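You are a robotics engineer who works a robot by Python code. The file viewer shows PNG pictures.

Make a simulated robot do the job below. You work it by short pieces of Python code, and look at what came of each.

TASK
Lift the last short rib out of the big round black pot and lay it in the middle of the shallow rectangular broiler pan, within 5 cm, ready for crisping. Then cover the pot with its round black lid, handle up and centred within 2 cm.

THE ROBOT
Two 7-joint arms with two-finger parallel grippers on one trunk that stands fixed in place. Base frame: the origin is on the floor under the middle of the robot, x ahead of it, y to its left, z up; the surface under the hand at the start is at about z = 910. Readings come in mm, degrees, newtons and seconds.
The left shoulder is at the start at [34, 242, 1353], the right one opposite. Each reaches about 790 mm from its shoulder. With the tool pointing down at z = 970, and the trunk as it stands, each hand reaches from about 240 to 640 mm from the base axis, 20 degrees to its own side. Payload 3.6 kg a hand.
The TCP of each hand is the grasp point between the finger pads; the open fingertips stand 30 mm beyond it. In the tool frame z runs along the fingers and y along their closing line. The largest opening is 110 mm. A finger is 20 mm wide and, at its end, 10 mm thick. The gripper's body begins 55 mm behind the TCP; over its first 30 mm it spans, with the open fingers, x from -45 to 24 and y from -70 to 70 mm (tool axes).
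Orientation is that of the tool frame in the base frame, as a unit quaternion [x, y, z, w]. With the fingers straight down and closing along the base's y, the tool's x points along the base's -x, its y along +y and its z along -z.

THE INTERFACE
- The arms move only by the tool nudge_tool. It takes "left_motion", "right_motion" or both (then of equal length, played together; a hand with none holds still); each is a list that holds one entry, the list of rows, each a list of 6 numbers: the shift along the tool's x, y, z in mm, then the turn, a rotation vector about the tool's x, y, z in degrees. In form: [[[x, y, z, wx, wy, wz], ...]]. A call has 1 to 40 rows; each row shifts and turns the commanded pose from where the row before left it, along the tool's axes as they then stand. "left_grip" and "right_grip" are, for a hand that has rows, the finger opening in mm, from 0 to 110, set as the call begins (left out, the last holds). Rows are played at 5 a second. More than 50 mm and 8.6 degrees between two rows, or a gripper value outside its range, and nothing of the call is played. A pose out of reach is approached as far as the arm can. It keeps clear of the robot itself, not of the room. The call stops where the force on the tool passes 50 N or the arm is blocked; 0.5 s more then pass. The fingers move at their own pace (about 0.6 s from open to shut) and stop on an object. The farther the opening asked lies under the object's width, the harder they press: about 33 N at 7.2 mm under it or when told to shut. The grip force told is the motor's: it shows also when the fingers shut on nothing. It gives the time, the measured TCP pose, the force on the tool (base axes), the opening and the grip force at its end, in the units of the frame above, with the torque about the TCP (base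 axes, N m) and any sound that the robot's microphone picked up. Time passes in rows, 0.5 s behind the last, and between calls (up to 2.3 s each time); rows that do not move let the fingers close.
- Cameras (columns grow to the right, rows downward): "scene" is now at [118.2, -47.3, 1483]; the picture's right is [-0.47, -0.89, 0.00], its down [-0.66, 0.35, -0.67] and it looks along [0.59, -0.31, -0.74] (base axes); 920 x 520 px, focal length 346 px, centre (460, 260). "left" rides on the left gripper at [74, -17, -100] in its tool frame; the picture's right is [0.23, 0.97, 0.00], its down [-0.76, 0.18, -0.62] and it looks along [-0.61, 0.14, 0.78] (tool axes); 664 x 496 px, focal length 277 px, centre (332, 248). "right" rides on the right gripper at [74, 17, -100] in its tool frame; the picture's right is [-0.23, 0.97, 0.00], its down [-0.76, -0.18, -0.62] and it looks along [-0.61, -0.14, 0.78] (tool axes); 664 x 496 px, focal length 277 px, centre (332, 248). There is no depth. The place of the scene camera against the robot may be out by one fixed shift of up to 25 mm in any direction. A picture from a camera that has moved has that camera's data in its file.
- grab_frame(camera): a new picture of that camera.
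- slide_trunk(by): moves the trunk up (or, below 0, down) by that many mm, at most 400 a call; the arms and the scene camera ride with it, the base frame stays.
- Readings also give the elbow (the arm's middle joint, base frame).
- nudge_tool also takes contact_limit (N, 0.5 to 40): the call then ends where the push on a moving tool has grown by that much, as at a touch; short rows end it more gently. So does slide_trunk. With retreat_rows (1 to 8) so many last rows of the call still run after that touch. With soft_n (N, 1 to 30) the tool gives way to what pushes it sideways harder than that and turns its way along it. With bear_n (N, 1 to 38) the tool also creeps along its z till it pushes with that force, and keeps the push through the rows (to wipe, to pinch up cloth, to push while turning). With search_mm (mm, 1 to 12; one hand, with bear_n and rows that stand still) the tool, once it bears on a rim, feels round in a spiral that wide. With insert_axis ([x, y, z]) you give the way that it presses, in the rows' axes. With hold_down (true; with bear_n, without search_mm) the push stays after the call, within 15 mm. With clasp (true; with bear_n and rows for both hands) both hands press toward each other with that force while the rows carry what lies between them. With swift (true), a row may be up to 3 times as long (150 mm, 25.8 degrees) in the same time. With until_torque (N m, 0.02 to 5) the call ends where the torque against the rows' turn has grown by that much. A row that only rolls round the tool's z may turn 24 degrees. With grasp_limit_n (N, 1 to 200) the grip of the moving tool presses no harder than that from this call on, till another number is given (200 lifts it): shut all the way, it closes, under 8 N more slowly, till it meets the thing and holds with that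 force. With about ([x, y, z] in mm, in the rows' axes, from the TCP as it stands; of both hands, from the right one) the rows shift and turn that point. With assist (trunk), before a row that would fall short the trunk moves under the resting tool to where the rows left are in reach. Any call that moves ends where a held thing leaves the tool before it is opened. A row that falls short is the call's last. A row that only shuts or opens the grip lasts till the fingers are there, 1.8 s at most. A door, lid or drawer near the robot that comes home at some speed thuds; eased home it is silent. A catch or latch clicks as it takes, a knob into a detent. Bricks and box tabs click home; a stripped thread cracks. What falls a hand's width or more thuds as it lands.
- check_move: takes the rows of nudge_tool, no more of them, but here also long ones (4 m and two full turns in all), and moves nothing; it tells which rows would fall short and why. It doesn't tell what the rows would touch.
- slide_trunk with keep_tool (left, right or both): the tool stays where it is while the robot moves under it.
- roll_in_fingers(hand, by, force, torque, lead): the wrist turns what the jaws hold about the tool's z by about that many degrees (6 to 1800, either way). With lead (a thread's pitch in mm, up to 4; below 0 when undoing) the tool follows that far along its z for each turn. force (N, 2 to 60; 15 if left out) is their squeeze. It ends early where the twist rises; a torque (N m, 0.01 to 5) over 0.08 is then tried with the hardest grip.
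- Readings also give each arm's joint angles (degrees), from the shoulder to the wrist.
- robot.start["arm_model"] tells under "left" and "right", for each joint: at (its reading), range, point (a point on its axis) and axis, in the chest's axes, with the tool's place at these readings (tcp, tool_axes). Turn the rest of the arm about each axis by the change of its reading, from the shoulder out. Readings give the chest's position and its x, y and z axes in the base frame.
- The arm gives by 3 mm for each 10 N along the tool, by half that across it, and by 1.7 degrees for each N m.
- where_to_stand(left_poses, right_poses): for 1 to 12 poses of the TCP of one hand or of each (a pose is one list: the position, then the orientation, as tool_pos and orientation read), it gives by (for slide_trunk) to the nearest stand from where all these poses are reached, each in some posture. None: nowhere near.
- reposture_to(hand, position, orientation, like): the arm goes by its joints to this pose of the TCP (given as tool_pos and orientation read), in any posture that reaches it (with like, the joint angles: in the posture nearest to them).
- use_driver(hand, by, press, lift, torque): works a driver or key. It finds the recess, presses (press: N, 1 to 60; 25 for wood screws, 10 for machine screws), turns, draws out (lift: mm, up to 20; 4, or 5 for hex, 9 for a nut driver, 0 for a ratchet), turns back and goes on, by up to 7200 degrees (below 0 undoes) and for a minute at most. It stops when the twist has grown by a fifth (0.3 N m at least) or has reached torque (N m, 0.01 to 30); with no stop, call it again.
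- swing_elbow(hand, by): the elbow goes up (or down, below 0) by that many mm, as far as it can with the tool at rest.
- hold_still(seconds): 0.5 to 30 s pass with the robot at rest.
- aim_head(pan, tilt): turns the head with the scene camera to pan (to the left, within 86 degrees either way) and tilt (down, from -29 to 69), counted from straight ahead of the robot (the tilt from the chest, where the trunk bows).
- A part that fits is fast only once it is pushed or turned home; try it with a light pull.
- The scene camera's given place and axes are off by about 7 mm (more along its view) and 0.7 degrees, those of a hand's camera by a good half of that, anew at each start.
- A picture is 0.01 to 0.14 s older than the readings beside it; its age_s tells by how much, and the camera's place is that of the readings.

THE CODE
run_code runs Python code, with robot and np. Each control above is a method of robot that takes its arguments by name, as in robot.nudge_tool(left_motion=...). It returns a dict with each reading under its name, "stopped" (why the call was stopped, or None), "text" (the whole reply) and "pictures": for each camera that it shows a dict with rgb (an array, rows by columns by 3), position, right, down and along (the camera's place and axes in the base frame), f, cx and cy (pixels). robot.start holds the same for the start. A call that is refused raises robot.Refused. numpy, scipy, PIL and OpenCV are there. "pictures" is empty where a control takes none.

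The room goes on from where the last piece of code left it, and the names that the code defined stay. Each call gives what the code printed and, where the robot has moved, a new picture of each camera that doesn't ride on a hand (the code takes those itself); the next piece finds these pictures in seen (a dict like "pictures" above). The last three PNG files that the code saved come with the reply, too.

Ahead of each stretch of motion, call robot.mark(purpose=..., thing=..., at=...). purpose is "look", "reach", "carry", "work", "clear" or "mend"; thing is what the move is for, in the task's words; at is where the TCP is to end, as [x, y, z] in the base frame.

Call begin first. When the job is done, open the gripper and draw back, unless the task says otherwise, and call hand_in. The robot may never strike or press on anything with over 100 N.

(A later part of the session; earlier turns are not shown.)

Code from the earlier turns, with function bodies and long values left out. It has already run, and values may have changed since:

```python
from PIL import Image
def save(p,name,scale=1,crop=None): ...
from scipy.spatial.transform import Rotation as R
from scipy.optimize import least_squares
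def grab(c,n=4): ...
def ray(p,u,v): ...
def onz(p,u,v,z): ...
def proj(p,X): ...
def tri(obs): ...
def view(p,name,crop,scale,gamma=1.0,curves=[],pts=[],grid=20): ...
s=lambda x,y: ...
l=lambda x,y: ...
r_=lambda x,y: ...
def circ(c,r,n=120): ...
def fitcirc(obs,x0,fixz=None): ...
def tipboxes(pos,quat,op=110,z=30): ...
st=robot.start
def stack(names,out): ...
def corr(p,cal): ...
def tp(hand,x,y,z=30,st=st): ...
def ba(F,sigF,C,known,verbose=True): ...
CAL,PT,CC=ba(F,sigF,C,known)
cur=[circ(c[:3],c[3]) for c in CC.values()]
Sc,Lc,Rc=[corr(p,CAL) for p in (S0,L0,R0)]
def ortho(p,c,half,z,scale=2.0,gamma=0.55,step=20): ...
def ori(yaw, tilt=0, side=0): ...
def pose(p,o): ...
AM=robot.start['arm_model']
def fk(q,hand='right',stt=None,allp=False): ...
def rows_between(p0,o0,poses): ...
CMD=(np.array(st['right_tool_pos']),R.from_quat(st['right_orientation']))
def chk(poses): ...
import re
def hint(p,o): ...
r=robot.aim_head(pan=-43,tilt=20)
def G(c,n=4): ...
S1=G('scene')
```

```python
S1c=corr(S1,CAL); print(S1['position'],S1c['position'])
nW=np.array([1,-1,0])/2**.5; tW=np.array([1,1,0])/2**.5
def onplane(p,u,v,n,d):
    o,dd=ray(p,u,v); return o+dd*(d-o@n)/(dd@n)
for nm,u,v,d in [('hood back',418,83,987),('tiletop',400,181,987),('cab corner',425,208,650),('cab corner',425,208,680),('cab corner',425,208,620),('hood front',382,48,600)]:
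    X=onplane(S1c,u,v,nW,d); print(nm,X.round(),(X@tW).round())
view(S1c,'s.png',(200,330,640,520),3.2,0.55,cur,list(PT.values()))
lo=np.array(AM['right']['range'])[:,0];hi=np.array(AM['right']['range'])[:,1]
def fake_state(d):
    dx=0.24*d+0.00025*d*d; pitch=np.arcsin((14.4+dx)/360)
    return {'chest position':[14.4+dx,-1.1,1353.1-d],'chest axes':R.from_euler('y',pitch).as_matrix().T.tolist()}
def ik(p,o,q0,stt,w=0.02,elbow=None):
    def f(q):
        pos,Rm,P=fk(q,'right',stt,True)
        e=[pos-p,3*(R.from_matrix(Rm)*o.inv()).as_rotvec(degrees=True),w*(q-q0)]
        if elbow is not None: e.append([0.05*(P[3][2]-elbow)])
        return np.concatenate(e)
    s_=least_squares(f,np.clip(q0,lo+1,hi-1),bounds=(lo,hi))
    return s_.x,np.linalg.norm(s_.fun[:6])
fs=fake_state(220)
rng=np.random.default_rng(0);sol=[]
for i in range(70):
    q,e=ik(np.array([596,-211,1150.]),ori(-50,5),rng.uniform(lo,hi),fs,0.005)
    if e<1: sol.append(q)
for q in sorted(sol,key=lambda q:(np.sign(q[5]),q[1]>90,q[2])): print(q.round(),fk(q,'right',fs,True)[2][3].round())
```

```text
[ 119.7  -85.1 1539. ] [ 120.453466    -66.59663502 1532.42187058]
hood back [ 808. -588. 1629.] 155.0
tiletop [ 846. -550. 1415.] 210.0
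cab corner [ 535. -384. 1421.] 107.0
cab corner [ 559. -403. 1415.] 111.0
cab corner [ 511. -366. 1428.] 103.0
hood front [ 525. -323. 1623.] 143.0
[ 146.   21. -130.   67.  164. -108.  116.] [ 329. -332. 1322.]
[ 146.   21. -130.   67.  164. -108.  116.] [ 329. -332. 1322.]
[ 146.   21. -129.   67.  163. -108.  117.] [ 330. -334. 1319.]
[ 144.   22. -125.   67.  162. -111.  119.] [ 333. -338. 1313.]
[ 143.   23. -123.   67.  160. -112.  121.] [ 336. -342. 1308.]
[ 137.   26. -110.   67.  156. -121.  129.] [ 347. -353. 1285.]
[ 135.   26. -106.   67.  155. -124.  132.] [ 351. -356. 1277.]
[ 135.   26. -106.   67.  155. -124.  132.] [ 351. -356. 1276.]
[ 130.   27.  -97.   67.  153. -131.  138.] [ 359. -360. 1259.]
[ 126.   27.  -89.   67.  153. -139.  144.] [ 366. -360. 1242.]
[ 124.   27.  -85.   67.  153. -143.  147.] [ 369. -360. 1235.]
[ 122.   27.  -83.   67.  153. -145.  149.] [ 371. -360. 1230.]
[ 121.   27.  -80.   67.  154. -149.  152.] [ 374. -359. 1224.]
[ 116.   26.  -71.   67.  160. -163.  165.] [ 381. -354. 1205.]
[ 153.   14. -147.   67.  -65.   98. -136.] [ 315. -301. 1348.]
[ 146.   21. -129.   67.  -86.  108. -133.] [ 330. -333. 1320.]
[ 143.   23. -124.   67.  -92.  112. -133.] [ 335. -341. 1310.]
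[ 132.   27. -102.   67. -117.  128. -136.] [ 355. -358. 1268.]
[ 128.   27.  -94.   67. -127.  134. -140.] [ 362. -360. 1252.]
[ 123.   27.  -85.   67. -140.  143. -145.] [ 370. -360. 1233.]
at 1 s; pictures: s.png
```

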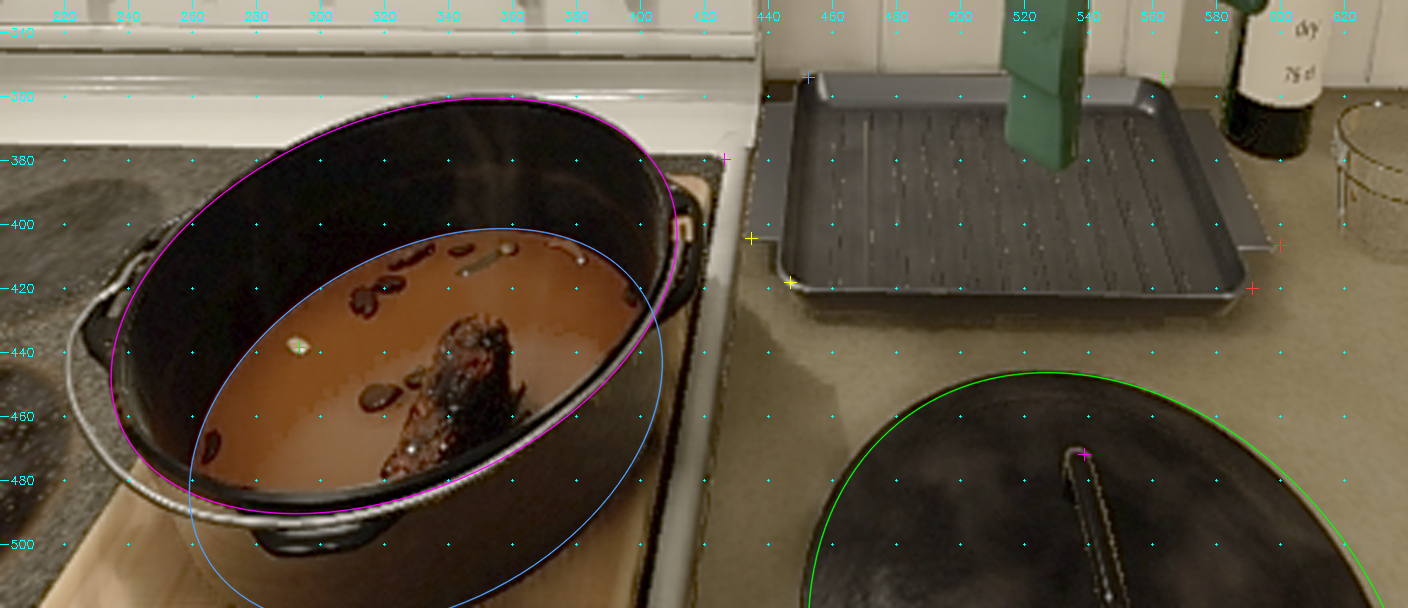

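```python
def simpath(q,stt,poses,n=6,pr=True):
    pos,Rm=fk(q,'right',stt); o=R.from_matrix(Rm)
    for nm,p1,o1 in poses:
        p1=np.array(p1,float); worst=0; mm=999
        for t in np.linspace(0,1,n+1)[1:]:
            q,e=ik(pos+(p1-pos)*t,o*R.from_rotvec((o.inv()*o1).as_rotvec()*t),q,stt,0.05); worst=max(worst,e); mm=min(mm,np.min(np.minimum(q-lo,hi-q)))
        pos,o=p1,o1
        if pr: print(nm,q.round(),'err',round(worst,1),'margin',round(mm),'elbow',fk(q,'right',stt,True)[2][3].round())
    return q
task=[('rib',[608,-225,968],ori(-50,5)),('up',[596,-211,1105],ori(-50,5)),('mid',[575,-470,1095],ori(-47,8)),('panup',[545,-645,1000],ori(-45,8)),('pan',[549,-650,950],ori(-45,8)),('panup',[535,-635,1030],ori(-45,8)),('lidup',[305,-428,1040],ori(-40,8)),('lid',[309,-432,985],ori(-40,8)),('lift',[320,-425,1150],ori(-40,8)),('potup',[655,-234,1150],ori(-20,8)),('pot',[655,-234,1118],ori(-20,8)),('back',[600,-240,1200],ori(-20,8))]
for d in (180,220):
  fs=fake_state(d)
  for q0 in ([132,27,-100,67,153,-129,136],[132,27,-102,67,-117,128,-136]):
    q,e=ik(np.array([596,-211,1150.]),ori(-50,5),np.array(q0,float),fs)
    print('d',d,q.round(),e); simpath(q,fs,task)
def jl(qa,qb,stt):
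    for t in np.linspace(0,1,9):
        pos,Rm,P=fk(qa+(qb-qa)*t,'right',stt,True); print(round(t,2),pos.round(),Rm[:,2].round(2),'wrist',P[5].round(),'n',round(P[5]@nW),'elbow',P[3].round())
qs=np.array(st['right_joint angles'])
print('reposture first')
qb,e=ik(np.array([596,-211,1150.]),ori(-50,5),np.array([100,25,-95,55,150,-115,130.]),st);print(qb.round(),e);jl(qs,qb,st)
print('slide first')
fs=fake_state(220)
qa,e=ik(np.array([270,-358,1121.]),ori(0),qs,fs);print(qa.round(),e)
qb,e=ik(np.array([596,-211,1150.]),ori(-50,5),np.array([132,27,-100,67,153,-129,136.]),fs);jl(qa,qb,fs)
```

```text
d 180 [ 124.   27.  -99.   68.  147. -124.  133.] 0.002574477404828145
rib [ 104.   32.  -98.   74.  121. -102.  124.] err 0.0 margin 22 elbow [ 365. -383. 1183.]
up [ 120.   30.  -99.   73.  140. -118.  132.] err 0.0 margin 24 elbow [ 356. -372. 1259.]
mid [ 116.   56.  -94.   69.  129. -121.  100.] err 0.0 margin 25 elbow [ 276. -485. 1222.]
panup [ 103.   60.  -90.   39.  118. -103.   56.] err 0.0 margin 37 elbow [ 267. -497. 1177.]
pan [ 96.  57. -89.  33. 117. -94.  50.] err 0.0 margin 31 elbow [ 279. -488. 1156.]
panup [ 107.   64.  -90.   48.  119. -108.   63.] err 0.0 margin 35 elbow [ 249. -509. 1188.]
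lidup [ 110.  104.  -84.  139.  135. -124.  117.] err 0.0 margin 5 elbow [  40. -553. 1165.]
lid [ 109.  105.  -96.  139.  118. -110.  109.] err 0.0 margin 5 elbow [  34. -551. 1159.]
lift [  55.   98.  -11.  127.  164. -142.  131.] err 0.6 margin 0 elbow [  78. -552. 1217.]
potup [ -62.  147.   90.   68.  130. -112.   91.] err 30.8 margin 0 elbow [ 350. -388. 1253.]
pot [ -65.  147.   90.   69.  127. -110.   91.] err 29.9 margin 0 elbow [ 354. -388. 1238.]
back [ -55.  147.   90.   70.  144. -129.  104.] err 22.3 margin 0 elbow [ 338. -388. 1284.]
d 180 [ 125.   27. -101.   68. -117.  122. -133.] 0.001989091952604504
rib [ 104.   32.  -98.   74. -122.  102. -119.] err 0.0 margin 42 elbow [ 365. -383. 1182.]
up [ 120.   30.  -99.   73. -118.  117. -127.] err 0.0 margin 42 elbow [ 356. -372. 1260.]
mid [ 125.   55. -108.   69. -122.  113. -158.] err 0.0 margin 14 elbow [ 272. -483. 1244.]
panup [ 128.   59. -142.   51.  -90.   81. -172.] err 13.8 margin 0 elbow [ 253. -500. 1230.]
pan [ 116.   59. -134.   46.  -90.   76. -172.] err 13.6 margin 0 elbow [ 264. -498. 1199.]
panup [ 136.   59. -147.   55.  -91.   85. -172.] err 12.5 margin 0 elbow [ 240. -503. 1250.]
lidup [ 154.  106. -122.  139. -150.  146. -164.] err 0.1 margin 0 elbow [  60. -549. 1109.]
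lid [ 154.  112. -132.  139. -154.  136. -160.] err 0.0 margin 5 elbow [  44. -540. 1081.]
lift [ 109.   92.  -61.  128. -144.  160. -172.] err 2.7 margin 0 elbow [  99. -555. 1186.]
potup [ 123.   21. -103.   49. -115.  116. -172.] err 0.7 margin 0 elbow [ 366. -329. 1279.]
pot [ 120.   23. -102.   54. -116.  112. -168.] err 0.0 margin 0 elbow [ 368. -340. 1262.]
back [ 131.   29. -103.   65. -115.  122. -168.] err 0.0 margin 4 elbow [ 334. -371. 1311.]
d 220 [ 131.   27. -100.   67.  154. -129.  136.] 9.523304779634223e-05
rib [ 111.   34.  -98.   79.  126. -107.  129.] err 0.0 margin 15 elbow [ 371. -393. 1163.]
up [ 127.   30.  -99.   73.  147. -123.  135.] err 0.0 margin 17 elbow [ 360. -373. 1241.]
mid [ 124.   56.  -94.   69.  135. -129.  105.] err 0.0 margin 19 elbow [ 283. -487. 1197.]
panup [ 110.   63.  -89.   44.  119. -110.   62.] err 0.0 margin 32 elbow [ 265. -507. 1151.]
pan [ 103.   62.  -89.   42.  117. -101.   56.] err 0.0 margin 40 elbow [ 270. -505. 1132.]
panup [ 114.   65.  -89.   51.  121. -117.   68.] err 0.0 margin 42 elbow [ 252. -514. 1160.]
lidup [ 117.  103.  -78.  138.  151. -137.  127.] err 0.0 margin 6 elbow [  55. -553. 1124.]
lid [ 119.  107.  -93.  140.  132. -124.  116.] err 0.0 margin 4 elbow [  40. -550. 1110.]
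lift [  47.  114.   -3.  124.  164. -128.  115.] err 0.4 margin 0 elbow [  52. -529. 1248.]
potup [ -55.  147.   90.   68.  135. -118.   94.] err 31.4 margin 0 elbow [ 356. -388. 1233.]
pot [ -59.  147.   90.   69.  132. -116.   94.] err 30.2 margin 0 elbow [ 361. -388. 1218.]
back [ -48.  147.   90.   69.  150. -134.  107.] err 22.2 margin 0 elbow [ 342. -388. 1263.]
d 220 [ 132.   27. -102.   67. -117.  128. -136.] 6.219019866089096e-05
rib [ 111.   34.  -98.   79. -122.  107. -120.] err 0.0 margin 40 elbow [ 371. -393. 1164.]
up [ 127.   30. -100.   73. -118.  122. -130.] err 0.0 margin 42 elbow [ 360. -373. 1242.]
mid [ 134.   55. -111.   69. -123.  119. -162.] err 0.0 margin 10 elbow [ 276. -483. 1223.]
panup [ 140.   60. -147.   55.  -93.   85. -172.] err 15.2 margin 0 elbow [ 247. -506. 1211.]
pan [ 130.   60. -143.   52.  -90.   80. -172.] err 14.6 margin 0 elbow [ 260. -505. 1187.]
panup [ 146.   62. -147.   59.  -98.   91. -172.] err 14.0 margin 0 elbow [ 233. -510. 1222.]
lidup [ 152.  104. -108.  138. -150.  157. -171.] err 0.2 margin 0 elbow [  75. -552. 1087.]
lid [ 154.  110. -120.  140. -152.  145. -165.] err 0.0 margin 2 elbow [  58. -544. 1056.]
lift [  46.  101.    7.  124. -129.  152. -168.] err 0.8 margin 0 elbow [  89. -548. 1197.]
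potup [ -55.  147.   90.   68. -124.  118. -165.] err 31.4 margin 0 elbow [ 356. -388. 1233.]
pot [ -59.  147.   90.   69. -125.  116. -163.] err 30.2 margin 0 elbow [ 361. -388. 1218.]
back [ -48.  147.   90.   69. -129.  133. -172.] err 22.2 margin 0 elbow [ 341. -388. 1264.]
reposture first
[  95.   23.  -99.   58.  123. -102.  117.] 0.006885098405289141
0.0 [ 270. -359. 1342.] [-0.  0. -1.] wrist [ 270. -359. 1532.] n 445 elbow [ 1.000e+00 -4.530e+02  1.582e+03]
0.12 [ 298. -413. 1332.] [ 0.13  0.19 -0.97] wrist [ 273. -449. 1517.] n 511 elbow [ -11. -507. 1515.]
0.25 [ 330. -450. 1293.] [ 0.2   0.34 -0.92] wrist [ 291. -515. 1467.] n 570 elbow [   4. -542. 1441.]
0.38 [ 371. -454. 1237.] [ 0.2   0.46 -0.86] wrist [ 333. -541. 1401.] n 618 elbow [  45. -555. 1374.]
0.5 [ 420. -425. 1181.] [ 0.14  0.52 -0.84] wrist [ 393. -524. 1341.] n 649 elbow [ 105. -546. 1324.]
0.62 [ 469. -371. 1139.] [ 0.05  0.51 -0.86] wrist [ 460. -468. 1302.] n 657 elbow [ 175. -517. 1298.]
0.75 [ 514. -309. 1117.] [-0.03  0.41 -0.91] wrist [ 520. -386. 1290.] n 641 elbow [ 243. -470. 1298.]
0.88 [ 555. -253. 1118.] [-0.04  0.21 -0.98] wrist [ 563. -293. 1304.] n 605 elbow [ 298. -408. 1322.]
1.0 [ 596. -211. 1150.] [ 0.06 -0.07 -1.  ] wrist [ 585. -198. 1339.] n 554 elbow [ 332. -337. 1362.]
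slide first
[ 47. 135. -11. 139. 164. -96.  56.] 10.339246663626238
0.0 [ 273. -360. 1115.] [ 0.04 -0.02 -1.  ] wrist [ 266. -355. 1304.] n 439 elbow [-1.000e+00 -4.660e+02  1.325e+03]
0.12 [ 306. -386. 1117.] [ 0.14  0.2  -0.97] wrist [ 280. -423. 1301.] n 497 elbow [   8. -513. 1258.]
0.25 [ 346. -400. 1106.] [ 0.18  0.38 -0.91] wrist [ 312. -472. 1278.] n 555 elbow [  44. -544. 1196.]
0.38 [ 395. -396. 1089.] [ 0.15  0.5  -0.85] wrist [ 366. -491. 1251.] n 606 elbow [ 102. -555. 1150.]
0.5 [ 447. -370. 1077.] [ 0.08  0.55 -0.83] wrist [ 432. -475. 1234.] n 641 elbow [ 172. -547. 1128.]
0.62 [ 497. -329. 1074.] [-0.    0.52 -0.85] wrist [ 497. -428. 1236.] n 654 elbow [ 242. -521. 1133.]
0.75 [ 538. -283. 1083.] [-0.05  0.4  -0.91] wrist [ 548. -359. 1257.] n 641 elbow [ 302. -479. 1163.]
0.88 [ 572. -242. 1107.] [-0.04  0.2  -0.98] wrist [ 579. -279. 1293.] n 606 elbow [ 342. -423. 1209.]
1.0 [ 596. -211. 1150.] [ 0.06 -0.07 -1.  ] wrist [ 585. -198. 1339.] n 554 elbow [ 356. -359. 1264.]
at 1 s; pictures: none, as the robot has not moved
```

```python
robot.mark(purpose="reach",thing="short rib",at=[608,-225,968])
r=robot.slide_trunk(by=-185); cur_state=r
print(r['text'])
qa=np.array(r['right_joint angles'])
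print(fk(qa)[0])
for z in (1190,1220):
    qb,e=ik(np.array([594,-209,z*1.]),ori(-50,5),np.array([135,25,-108,62,152,-122,132.]),cur_state);print(qb.round(),e);jl(qa,qb,cur_state)
```

```text
time_s: 4.1
left_tool_pos: [403.3, -79.0, 1238.4]
left_orientation: [0.0, 1.0, 0.0, 0.001]
left_ft_force: [-0.2, 0.2, -0.1]
left_ft_torque: [0.02, 0.01, 0.01]
left_opening: 110.0
left_grip_force: 0.1
left_joint angles: [142.0, -4.5, -95.1, 69.3, -88.4, 120.3, -146.3]
left_elbow: [310.0, 189.3, 1374.1]
right_tool_pos: [293.4, -358.2, 1142.9]
right_orientation: [0.0, 0.999, -0.001, -0.032]
right_ft_force: [0.1, 0.5, -0.3]
right_ft_torque: [0.01, 0.01, 0.04]
right_opening: 110.0
right_grip_force: 0.1
right_joint angles: [27.4, 128.4, -0.7, 130.8, 163.7, -101.1, 61.9]
right_elbow: [47.2, -485.7, 1358.3]
trunk travel left (down, up): [-282.0, 481.0]
chest position: [58.5, 1.0, 1170.1]
chest axes: [[0.9865, 0.0, -0.1636], [0.0, 1.0, 0.0002], [0.1636, -0.0002, 0.9865]]
head pan, tilt: [-43.0, 20.1]
the right hand was carried 22.0 mm aside
[ 292.09155471 -356.9559689  1143.524241  ]
[ 130.   23. -108.   60.  155. -124.  127.] 0.002275261061186977
0.0 [ 292. -357. 1144.] [-0.06 -0.   -1.  ] wrist [ 304. -357. 1333.] n 467 elbow [  46. -485. 1360.]
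0.12 [ 320. -392. 1140.] [ 0.05  0.24 -0.97] wrist [ 311. -437. 1324.] n 529 elbow [  37. -526. 1290.]
0.25 [ 355. -408. 1119.] [ 0.1   0.44 -0.9 ] wrist [ 337. -491. 1289.] n 585 elbow [  61. -548. 1222.]
0.38 [ 400. -398. 1095.] [ 0.07  0.57 -0.82] wrist [ 386. -506. 1250.] n 631 elbow [ 111. -552. 1171.]
0.5 [ 451. -363. 1078.] [ 0.    0.62 -0.78] wrist [ 451. -481. 1227.] n 659 elbow [ 178. -537. 1148.]
0.62 [ 499. -314. 1077.] [-0.08  0.58 -0.81] wrist [ 515. -424. 1231.] n 664 elbow [ 246. -504. 1156.]
0.75 [ 539. -265. 1092.] [-0.12  0.44 -0.89] wrist [ 562. -350. 1261.] n 645 elbow [ 302. -458. 1193.]
0.88 [ 571. -229. 1127.] [-0.08  0.22 -0.97] wrist [ 586. -270. 1312.] n 606 elbow [ 335. -400. 1249.]
1.0 [ 594. -209. 1190.] [ 0.06 -0.07 -1.  ] wrist [ 583. -196. 1379.] n 551 elbow [ 338. -335. 1314.]
[ 133.   20. -108.   54.  160. -130.  128.] 0.006653919288275265
0.0 [ 292. -357. 1144.] [-0.06 -0.   -1.  ] wrist [ 304. -357. 1333.] n 467 elbow [  46. -485. 1360.]
0.12 [ 321. -394. 1142.] [ 0.05  0.25 -0.97] wrist [ 312. -441. 1326.] n 532 elbow [  38. -527. 1288.]
0.25 [ 357. -412. 1122.] [ 0.1   0.45 -0.89] wrist [ 339. -497. 1291.] n 591 elbow [  63. -549. 1219.]
0.38 [ 404. -402. 1098.] [ 0.07  0.59 -0.81] wrist [ 391. -514. 1251.] n 640 elbow [ 116. -551. 1169.]
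0.5 [ 457. -366. 1084.] [-0.01  0.64 -0.77] wrist [ 459. -488. 1230.] n 669 elbow [ 185. -534. 1147.]
0.62 [ 505. -316. 1085.] [-0.1   0.59 -0.8 ] wrist [ 524. -429. 1237.] n 674 elbow [ 255. -499. 1159.]
0.75 [ 545. -267. 1106.] [-0.14  0.45 -0.88] wrist [ 572. -353. 1273.] n 654 elbow [ 309. -449. 1200.]
0.88 [ 575. -230. 1148.] [-0.09  0.22 -0.97] wrist [ 593. -272. 1333.] n 612 elbow [ 338. -389. 1260.]
1.0 [ 594. -209. 1220.] [ 0.06 -0.07 -1.  ] wrist [ 583. -196. 1409.] n 551 elbow [ 336. -321. 1326.]
at 4 s; pictures: scene
```

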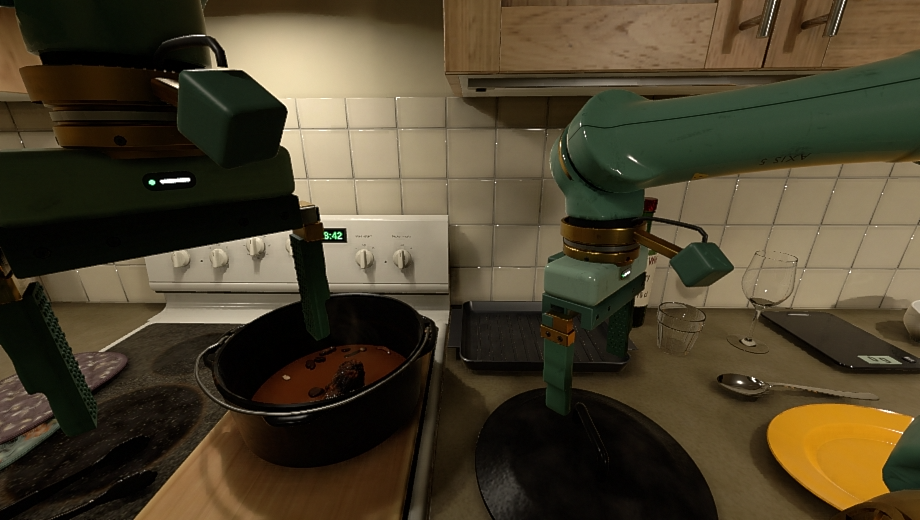

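```python
POT=CC['pot'].copy(); LID=CC['lid'].copy()
def handpts(op=110):
    pts=[[x,sg*(op/2+t),z] for x in(-10,10) for sg in(1,-1) for t,z in((0,30),(10,30),(20,-5),(24,-55))]
    pts+=[[x,y,z] for x in(-45,24) for y in(-70,0,70) for z in(-55,-85,-105)]
    pts+=[[74+a,17+b,-108+c] for a in(-12,32) for b in(-18,22) for c in(-20,20)]
    return np.array(pts,float)
def clear_pot(X):
    dr=np.linalg.norm(X[:,:2]-POT[:2],axis=1)-182; dz=X[:,2]-1048
    return np.min(np.where((dr<0)&(dz<0),np.maximum(dr,dz),np.hypot(np.maximum(dr,0),np.maximum(dz,0))))
def evalpath(qa,qb,stt):
    cp=1e9;zm=1e9;tl=0;dev=0;low=1e9;cab=1e9
    a=fk(qa,'right',stt)[0];b=fk(qb,'right',stt)[0];u=(b-a)/np.linalg.norm(b-a)
    for t in np.linspace(0,1,25):
        pos,Rm,P=fk(qa+(qb-qa)*t,'right',stt,True); X=handpts()@Rm.T+pos
        cp=min(cp,clear_pot(X)); zm=min(zm,pos[2]); tl=max(tl,np.degrees(np.arccos(np.clip(-Rm[2,2],-1,1)))); low=min(low,X[:,2].min())
        dev=max(dev,np.linalg.norm((pos-a)-((pos-a)@u)*u)); cab=min(cab,np.hypot(max(650-P[5]@nW,0),max(1395-P[5][2],0)))
    return dict(pot=round(cp),zmin=round(zm),low=round(low),tilt=round(tl),dev=round(dev),cab=round(cab))
for p in ([400,-330,1160],[430,-300,1160],[460,-290,1160],[460,-290,1190],[500,-260,1160],[500,-260,1200],[540,-240,1200]):
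  for tilt in (5,):
    for ez in (1220,1270,1320,1370):
        qb,e=ik(np.array(p,float),ori(-40,tilt),np.array([125,45,-95,100,152,-130,132.]),cur_state,0.005,ez)
        if e<1.5: print(p,ez,qb.round(),fk(qb,allp=True)[2][3][2].round(),evalpath(qa,qb,cur_state))
```

```text
[400, -330, 1160] 1220 [ 129.   67.  -89.  116.  164. -142.  147.] 1240.0 {'pot': 80, 'zmin': 1111, 'low': 1063, 'tilt': 18, 'dev': 47, 'cab': 145}
[400, -330, 1160] 1270 [ 146.   66. -109.  116.  159. -130.  136.] 1270.0 {'pot': 76, 'zmin': 1105, 'low': 1053, 'tilt': 23, 'dev': 48, 'cab': 148}
[400, -330, 1160] 1320 [ 167.   60. -136.  116.  155. -113.  121.] 1320.0 {'pot': 71, 'zmin': 1097, 'low': 1039, 'tilt': 30, 'dev': 59, 'cab': 157}
[400, -330, 1160] 1370 [ 170.   58. -140.  116.  154. -110.  118.] 1330.0 {'pot': 70, 'zmin': 1096, 'low': 1037, 'tilt': 31, 'dev': 65, 'cab': 157}
[430, -300, 1160] 1220 [ 119.   59.  -79.  111.  164. -146.  153.] 1234.0 {'pot': 64, 'zmin': 1109, 'low': 1062, 'tilt': 19, 'dev': 52, 'cab': 138}
[430, -300, 1160] 1270 [ 135.   60.  -99.  111.  157. -131.  139.] 1270.0 {'pot': 62, 'zmin': 1104, 'low': 1052, 'tilt': 23, 'dev': 53, 'cab': 142}
[430, -300, 1160] 1320 [ 155.   55. -124.  111.  154. -113.  124.] 1320.0 {'pot': 60, 'zmin': 1098, 'low': 1040, 'tilt': 30, 'dev': 54, 'cab': 152}
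[430, -300, 1160] 1370 [ 168.   47. -145.  111.  155.  -98.  110.] 1370.0 {'pot': 57, 'zmin': 1094, 'low': 1032, 'tilt': 37, 'dev': 80, 'cab': 157}
[460, -290, 1160] 1220 [ 113.   54.  -74.  105.  164. -152.  156.] 1225.0 {'pot': 53, 'zmin': 1107, 'low': 1060, 'tilt': 19, 'dev': 61, 'cab': 126}
[460, -290, 1160] 1270 [ 131.   55.  -97.  105.  155. -131.  138.] 1270.0 {'pot': 51, 'zmin': 1101, 'low': 1048, 'tilt': 24, 'dev': 61, 'cab': 131}
[460, -290, 1160] 1320 [ 149.   51. -120.  105.  152. -113.  123.] 1320.0 {'pot': 49, 'zmin': 1095, 'low': 1037, 'tilt': 31, 'dev': 58, 'cab': 140}
[460, -290, 1160] 1370 [ 162.   43. -141.  105.  154.  -98.  109.] 1370.0 {'pot': 46, 'zmin': 1091, 'low': 1028, 'tilt': 38, 'dev': 79, 'cab': 144}
[460, -290, 1190] 1220 [ 127.   53.  -87.  101.  164. -145.  148.] 1265.0 {'pot': 71, 'zmin': 1116, 'low': 1064, 'tilt': 23, 'dev': 60, 'cab': 112}
[460, -290, 1190] 1270 [ 129.   53.  -89.  101.  163. -142.  146.] 1270.0 {'pot': 70, 'zmin': 1115, 'low': 1063, 'tilt': 24, 'dev': 60, 'cab': 112}
[460, -290, 1190] 1320 [ 147.   51. -114.  101.  158. -122.  127.] 1320.0 {'pot': 67, 'zmin': 1107, 'low': 1049, 'tilt': 30, 'dev': 60, 'cab': 121}
[460, -290, 1190] 1370 [ 162.   44. -136.  101.  159. -106.  112.] 1370.0 {'pot': 65, 'zmin': 1101, 'low': 1038, 'tilt': 37, 'dev': 76, 'cab': 135}
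[500, -260, 1160] 1220 [ 110.   45.  -71.   95.  162. -156.  158.] 1221.0 {'pot': 40, 'zmin': 1101, 'low': 1053, 'tilt': 21, 'dev': 76, 'cab': 116}
[500, -260, 1160] 1270 [ 126.   46.  -93.   95.  152. -131.  137.] 1270.0 {'pot': 40, 'zmin': 1096, 'low': 1042, 'tilt': 26, 'dev': 73, 'cab': 122}
[500, -260, 1160] 1320 [ 141.   44. -115.   95.  151. -113.  123.] 1320.0 {'pot': 40, 'zmin': 1091, 'low': 1032, 'tilt': 32, 'dev': 67, 'cab': 132}
[500, -260, 1160] 1370 [ 154.   36. -136.   95.  155.  -97.  108.] 1370.0 {'pot': 31, 'zmin': 1086, 'low': 1023, 'tilt': 40, 'dev': 78, 'cab': 137}
[500, -260, 1200] 1220 [ 122.   44.  -82.   90.  164. -150.  151.] 1266.0 {'pot': 63, 'zmin': 1115, 'low': 1062, 'tilt': 25, 'dev': 75, 'cab': 94}
[500, -260, 1200] 1270 [ 124.   44.  -84.   90.  163. -148.  149.] 1270.0 {'pot': 63, 'zmin': 1114, 'low': 1061, 'tilt': 25, 'dev': 75, 'cab': 94}
[500, -260, 1200] 1320 [ 139.   43. -107.   90.  158. -126.  129.] 1320.0 {'pot': 61, 'zmin': 1107, 'low': 1048, 'tilt': 32, 'dev': 72, 'cab': 104}
[500, -260, 1200] 1370 [ 154.   37. -130.   90.  160. -108.  113.] 1370.0 {'pot': 45, 'zmin': 1100, 'low': 1037, 'tilt': 39, 'dev': 76, 'cab': 120}
[540, -240, 1200] 1220 [ 116.   35.  -74.   79.  164. -159.  155.] 1253.0 {'pot': 54, 'zmin': 1110, 'low': 1057, 'tilt': 25, 'dev': 94, 'cab': 80}
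[540, -240, 1200] 1270 [ 121.   36.  -82.   79.  159. -148.  144.] 1270.0 {'pot': 52, 'zmin': 1107, 'low': 1053, 'tilt': 27, 'dev': 94, 'cab': 82}
[540, -240, 1200] 1320 [ 135.   35. -106.   79.  156. -125.  125.] 1320.0 {'pot': 32, 'zmin': 1099, 'low': 1039, 'tilt': 34, 'dev': 87, 'cab': 93}
[540, -240, 1200] 1370 [ 149.   29. -130.   79.  162. -108.  109.] 1370.0 {'pot': 13, 'zmin': 1090, 'low': 1026, 'tilt': 42, 'dev': 87, 'cab': 107}
at 4 s; pictures: none, as the robot has not moved
```

```python
S2=G('scene');L2=G('left');R2=G('right')
pA=np.array([525,-288,1190.]);oA=ori(-40,5)
qb,e=ik(pA,oA,np.array([125,45,-90,90,155,-135,138.]),cur_state,0.005,1278)
ev=evalpath(qa,qb,cur_state);print(qb.round(),e,ev)
assert ev['pot']>40 and ev['cab']>75
robot.mark(purpose="reach",thing="short rib",at=[608,-225,968])
r=robot.reposture_to(hand='right',position=pA.tolist(),orientation=oA.as_quat().tolist(),like=qb.tolist()); cur_state=r
print(r['text'])
CMD=(pA,oA)
R3=G('right');L3=G('left')
view(corr(R3,CAL),'r.png',(0,0,664,400),2,0.55,cur)
view(corr(L3,CAL),'l.png',(0,0,664,400),2,0.55,cur)
```

```text
[ 127.   45.  -92.   84.  156. -138.  133.] 0.00010086221709678125 {'pot': 50, 'zmin': 1104, 'low': 1049, 'tilt': 27, 'dev': 84, 'cab': 81}
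time_s: 7.7
left_tool_pos: [403.8, -79.2, 1239.1]
left_orientation: [0.0, 1.0, 0.0, 0.0]
left_ft_force: [0.0, -0.3, -0.4]
left_ft_torque: [-0.05, -0.02, 0.01]
left_opening: 110.0
left_grip_force: 0.0
left_joint angles: [141.9, -4.5, -95.0, 69.2, -88.5, 120.5, -146.4]
left_elbow: [307.5, 190.1, 1373.4]
right_tool_pos: [525.8, -288.4, 1190.1]
right_orientation: [0.341, 0.939, -0.015, 0.041]
right_ft_force: [-1.4, -0.2, -0.9]
right_ft_torque: [-0.02, 0.0, 0.01]
right_opening: 110.0
right_grip_force: 0.1
right_joint angles: [129.0, 44.3, -95.1, 84.2, 155.7, -136.0, 131.6]
right_elbow: [291.3, -441.4, 1283.0]
trunk travel left (down, up): [-282.0, 481.0]
chest position: [59.2, -0.8, 1168.9]
chest axes: [[0.9863, 0.0, -0.1647], [0.0, 1.0, 0.0001], [0.1647, -0.0001, 0.9863]]
head pan, tilt: [-43.0, 20.1]
at 8 s; pictures: scene, r.png, l.png
```

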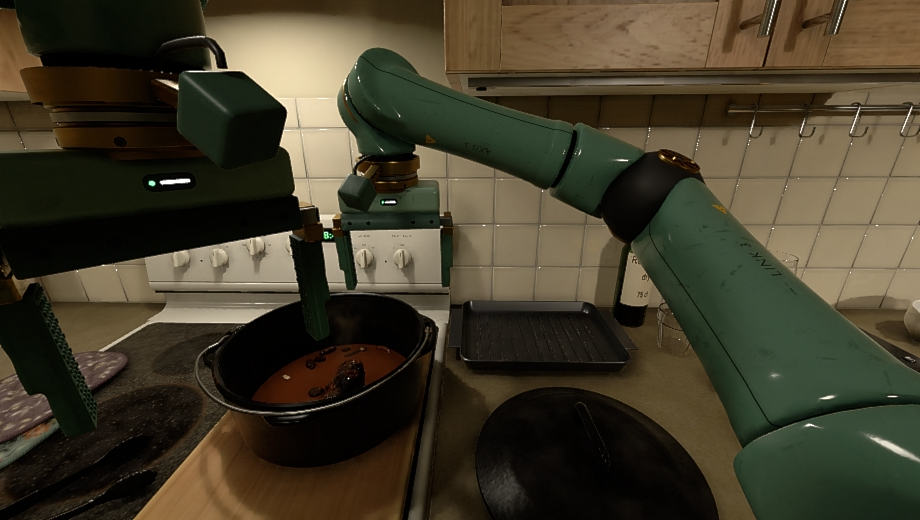

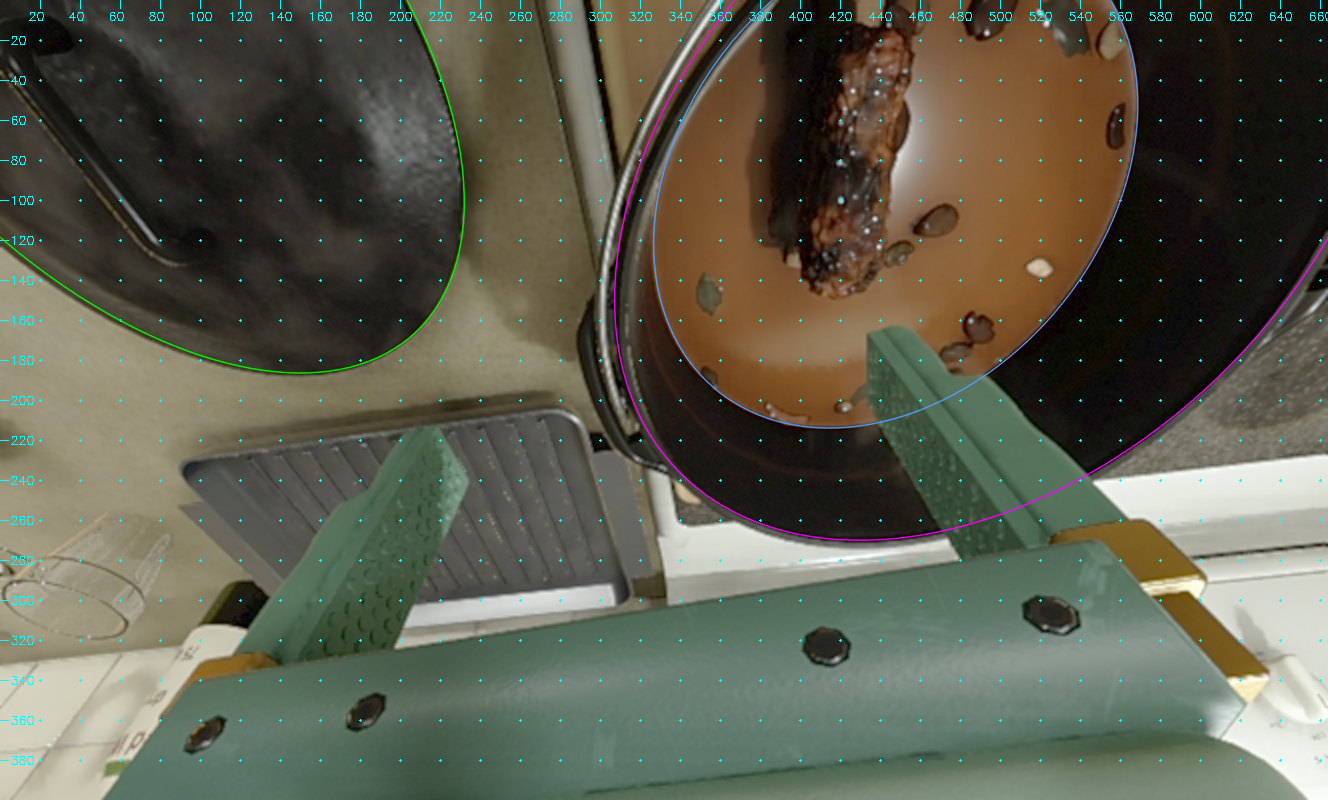

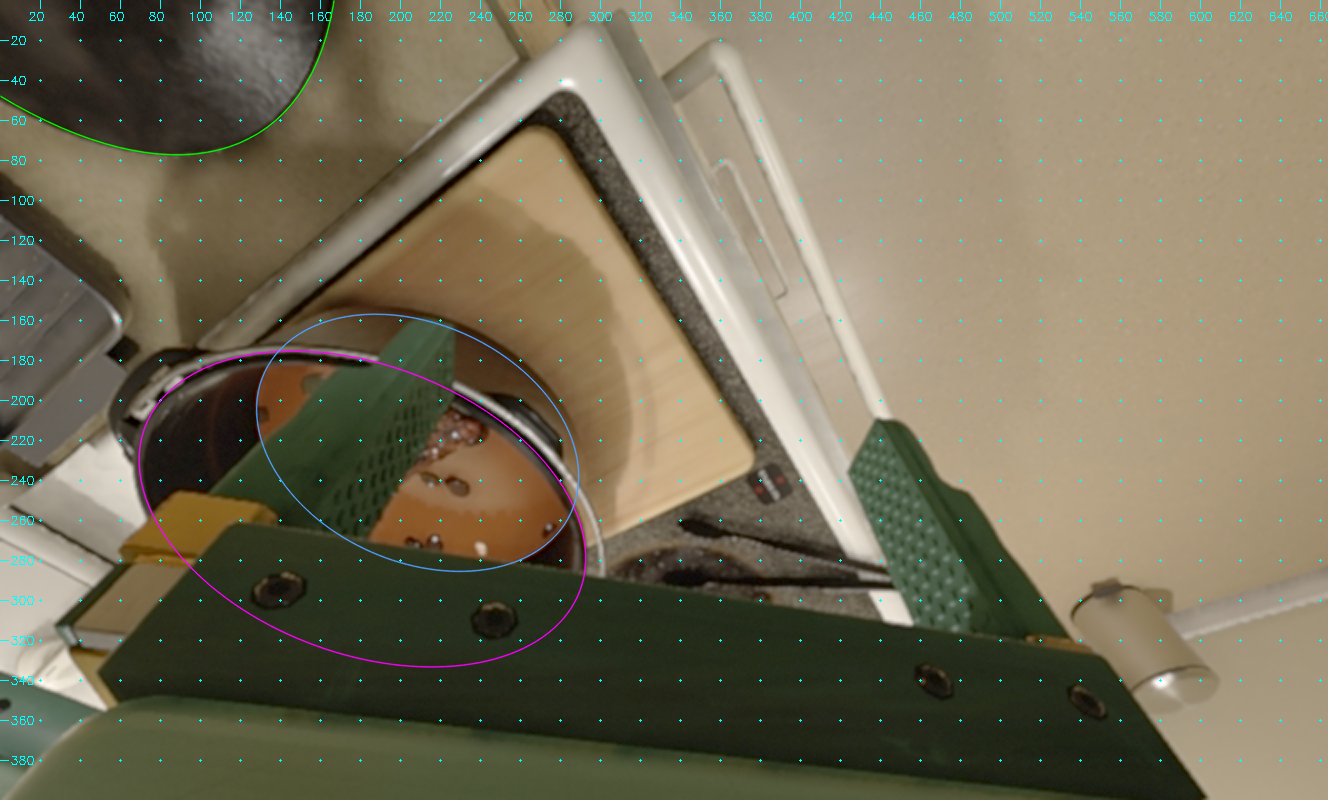

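```python
S3=G('scene')
R3c,L3c,S3c=[corr(p,CAL) for p in (R3,L3,S3)]
print(R3c['position'],L3c['position'],Lc['position'])
rows=[np.hstack([ortho(p,(615,-228),80,z,2.9) for p in (R3c,Lc,S1c)]) for z in (938,975)]
Image.fromarray(np.vstack(rows)).save('o.png')
view(R3c,'r.png',(330,0,540,170),6,0.45,grid=10)
print('garlic',tri([(R3c,519.5,133.5),(L3c,240.5,274.5),(Lc,259.1,222.4),(Rc,438.8,279.7)]))
print('leaf',tri([(R3c,354.5,146.5),(Lc,199.7,150.3)]))
```

```text
[ 478.24524761 -223.24231037 1279.28291123] [ 331.38226983  -97.0763513  1339.75649739] [ 332.27779472  -97.78132425 1524.75399837]
garlic (array([ 752.85215988, -184.45176541,  935.18928776]), [array([ 0.9, -0.4]), array([-0.3, -0.7]), array([-0.1,  0.3]), array([-0.1,  0.1])])
leaf (array([ 599.96183546, -322.86565849,  927.2907791 ]), [array([ 0.1, -0. ]), array([-0.1, -0. ])])
at 8 s; pictures: o.png, r.png
```

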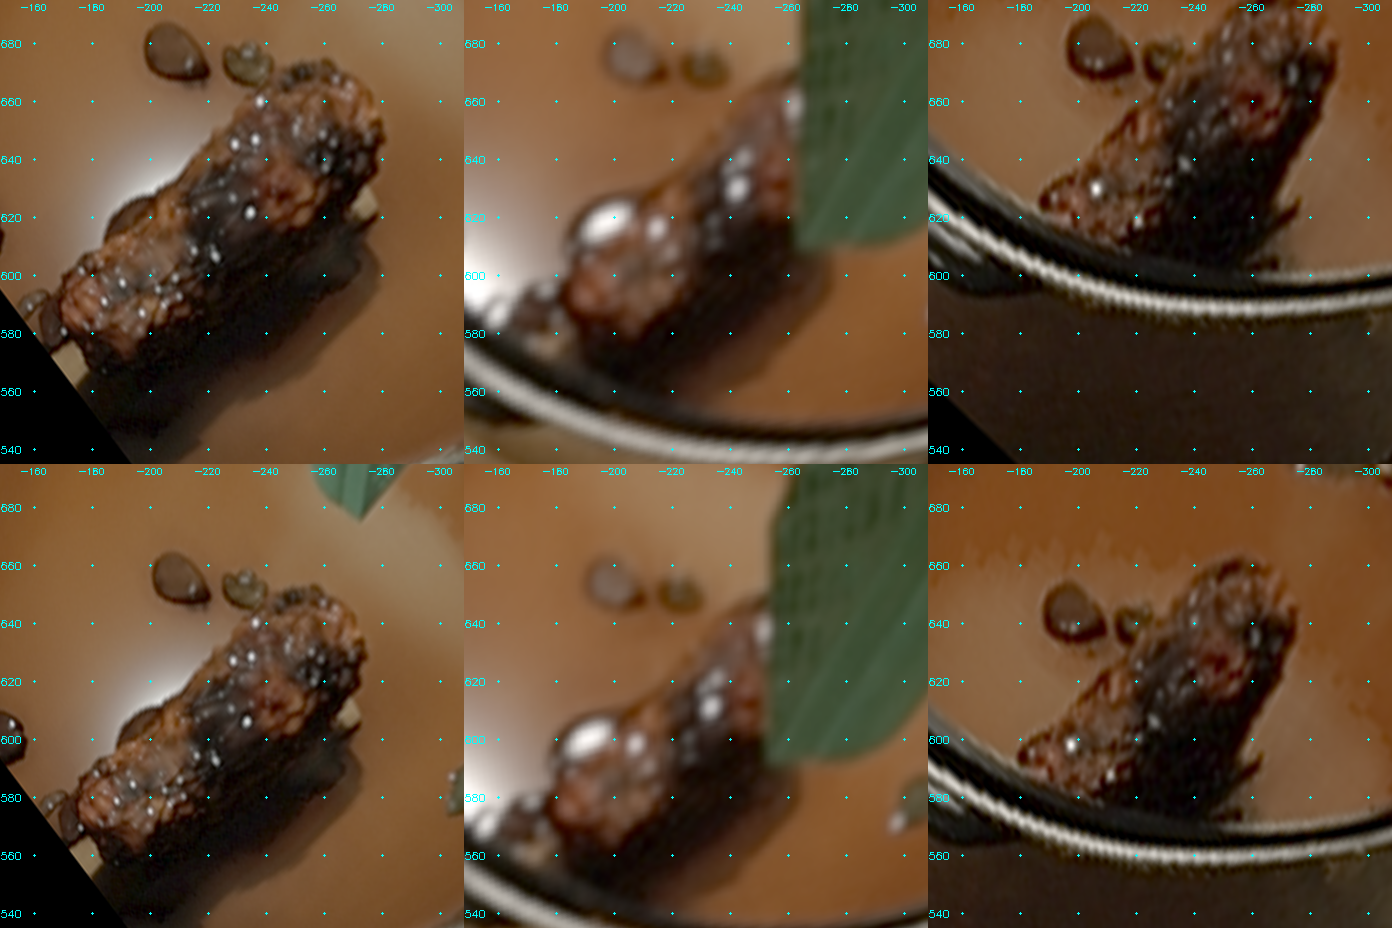

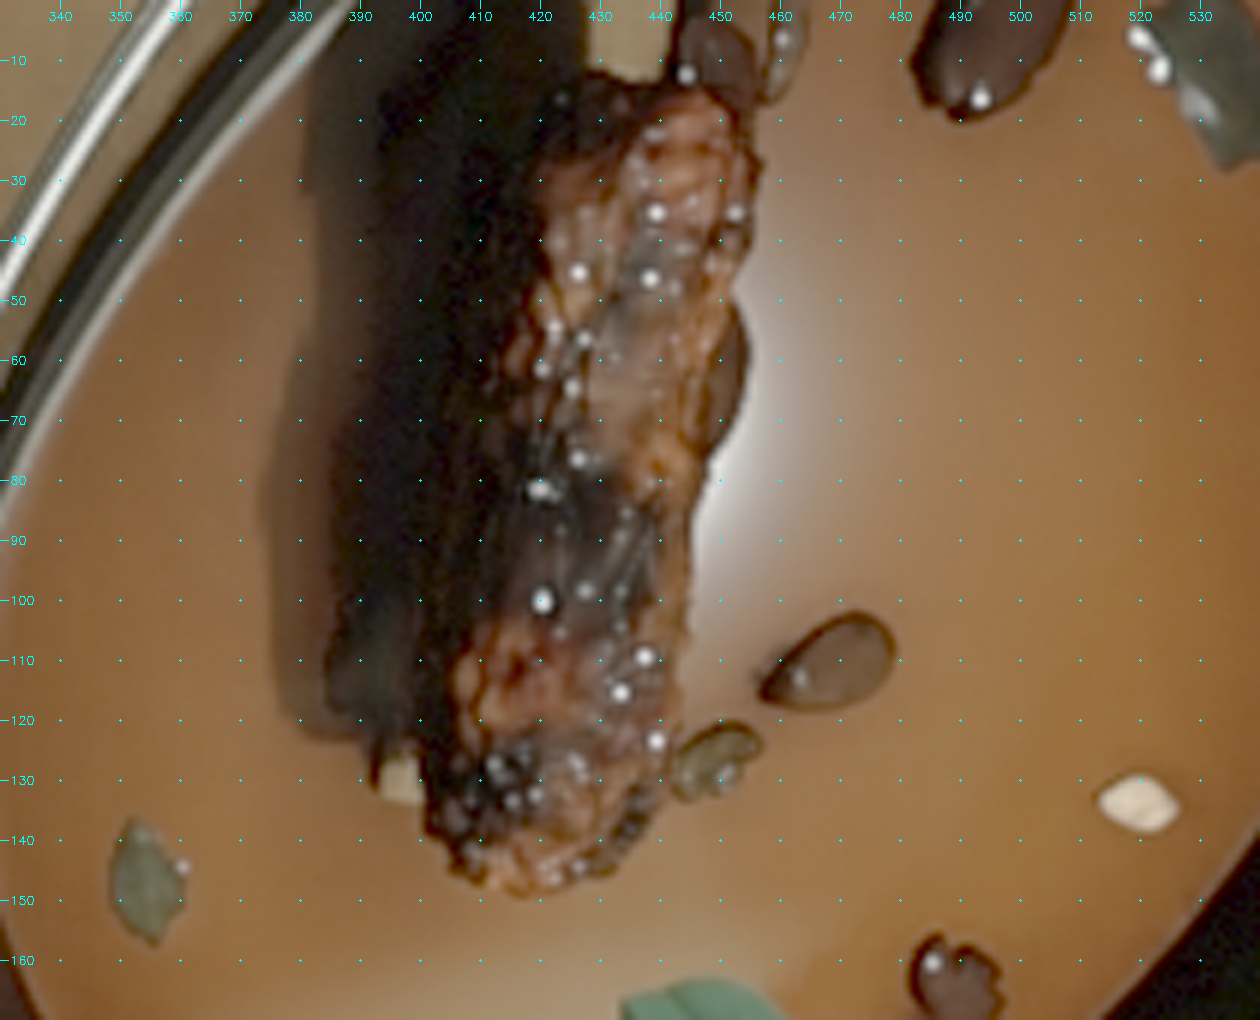

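```python
print('red',tri([(R3c,416,113),(Sc,439.3,221.3),(Rc,421.5,255.5)]))
for u,v in [(330+350/6,3/6),(330+250/6,98/6),(330+120/6,228/6),(330+10/6,375/6)]:
    X=onz(R3c,u,v,1045); print('inner rim',X.round(1),np.linalg.norm(X[:2]-POT[:2]).round(1))
from scipy.interpolate import BSpline
from scipy.spatial.transform import Slerp
def path(ctrl,o1,vmax=36,nmin=4,ofrac=(0,1),start=None):
    p0,o0=start or CMD
    P=np.array([p0]+[np.array(c,float) for c in ctrl]); k=min(2,len(P)-1); n=len(P)
    sp=BSpline(np.concatenate([np.zeros(k),np.linspace(0,1,n-k+1),np.ones(k)]),P,k)
    D=sp(np.linspace(0,1,600)); sl=np.concatenate([[0],np.cumsum(np.linalg.norm(np.diff(D,axis=0),axis=1))]); Lg=sl[-1]
    ang=np.degrees((o0.inv()*o1).magnitude())
    N=int(max(nmin,np.ceil(Lg/vmax)+2,np.ceil(ang/5.5/(ofrac[1]-ofrac[0]))+2))
    w=np.minimum(1,np.minimum(np.arange(N)+0.7,N-np.arange(N)-0.3)/2.6); f=np.cumsum(w)/w.sum()
    S_=Slerp([0,1],R.concatenate([o0,o1]))
    return [(np.array([np.interp(t*Lg,sl,D[:,j]) for j in range(3)]),S_(float(np.clip((t-ofrac[0])/(ofrac[1]-ofrac[0]),0,1)))) for t in f]
def brief(r):
    print('\n'.join(x for x in r['text'].split('\n') if not x.startswith(('left_','chest axes','head pan','trunk travel'))))
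def go(poses,**kw):
    global CMD,cur_state
    r=robot.nudge_tool(right_motion=[rows_between(*CMD,poses)],**kw); cur_state=r
    if r['stopped']: CMD=(np.array(r['right_tool_pos']),R.from_quat(r['right_orientation']))
    else: CMD=(np.array(poses[-1][0],float),poses[-1][1])
    brief(r); print('stopped:',r['stopped'],' err',(np.array(r['right_tool_pos'])-poses[-1][0]).round(1),(R.from_quat(r['right_orientation'])*poses[-1][1].inv()).as_rotvec(degrees=True).round(1))
    return r
oG=ori(-52,7); pG=np.array([598,-223,982.]); pPre=pG+[0,0,95]
pp=path([[590,-228,1150],pPre],oG)
print(chk(pp+[(pG,oG),(pG+[0,0,140],oG),([575,-470,1110],ori(-48,11)),([540,-642,1010],ori(-45,10)),([547,-648,960],ori(-45,10))]))
t=chk(pp);print(t)
if 'short' not in t:
    r=go(pp,right_grip=76)
    R4=G('right');R4c=corr(R4,CAL)
    view(R4c,'r.png',(0,0,664,400),2,0.5,cur+tipboxes(pG,oG.as_quat(),76))
    Image.fromarray(np.vstack([np.hstack([ortho(p,(605,-225),80,z,2.9) for p in (R4c,R3c,Lc)]) for z in (950,995)])).save('o.png')
```

```text
red (array([ 600.04307913, -240.84263363, 1001.32429186]), [array([ 0.8, -1.4]), array([0.2, 0.1]), array([-0.4,  0.3])])
inner rim [ 515.3 -204.5 1045. ] 141.3
inner rim [ 512.  -216.5 1045. ] 142.5
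inner rim [ 508.  -233.8 1045. ] 145.5
inner rim [ 506.4 -252.4 1045. ] 148.3
every row is in reach
every row is in reach
time_s: 10.2
right_tool_pos: [596.9, -222.1, 1078.5]
right_orientation: [0.436, 0.898, -0.027, 0.054]
right_ft_force: [0.0, 0.2, 0.2]
right_ft_torque: [-0.01, 0.02, 0.01]
right_opening: 75.8
right_grip_force: 0.0
right_joint angles: [113.6, 31.0, -94.8, 73.7, 134.3, -118.8, 134.0]
right_elbow: [350.6, -378.3, 1229.5]
right joints allow a turn about the tool's z of: [60.0, -330.0]
chest position: [59.5, -0.9, 1168.9]
stopped: None  err [-1.1  0.9  1.5] [0.  0.1 0.2]
at 10 s; pictures: scene, r.png, o.png
```

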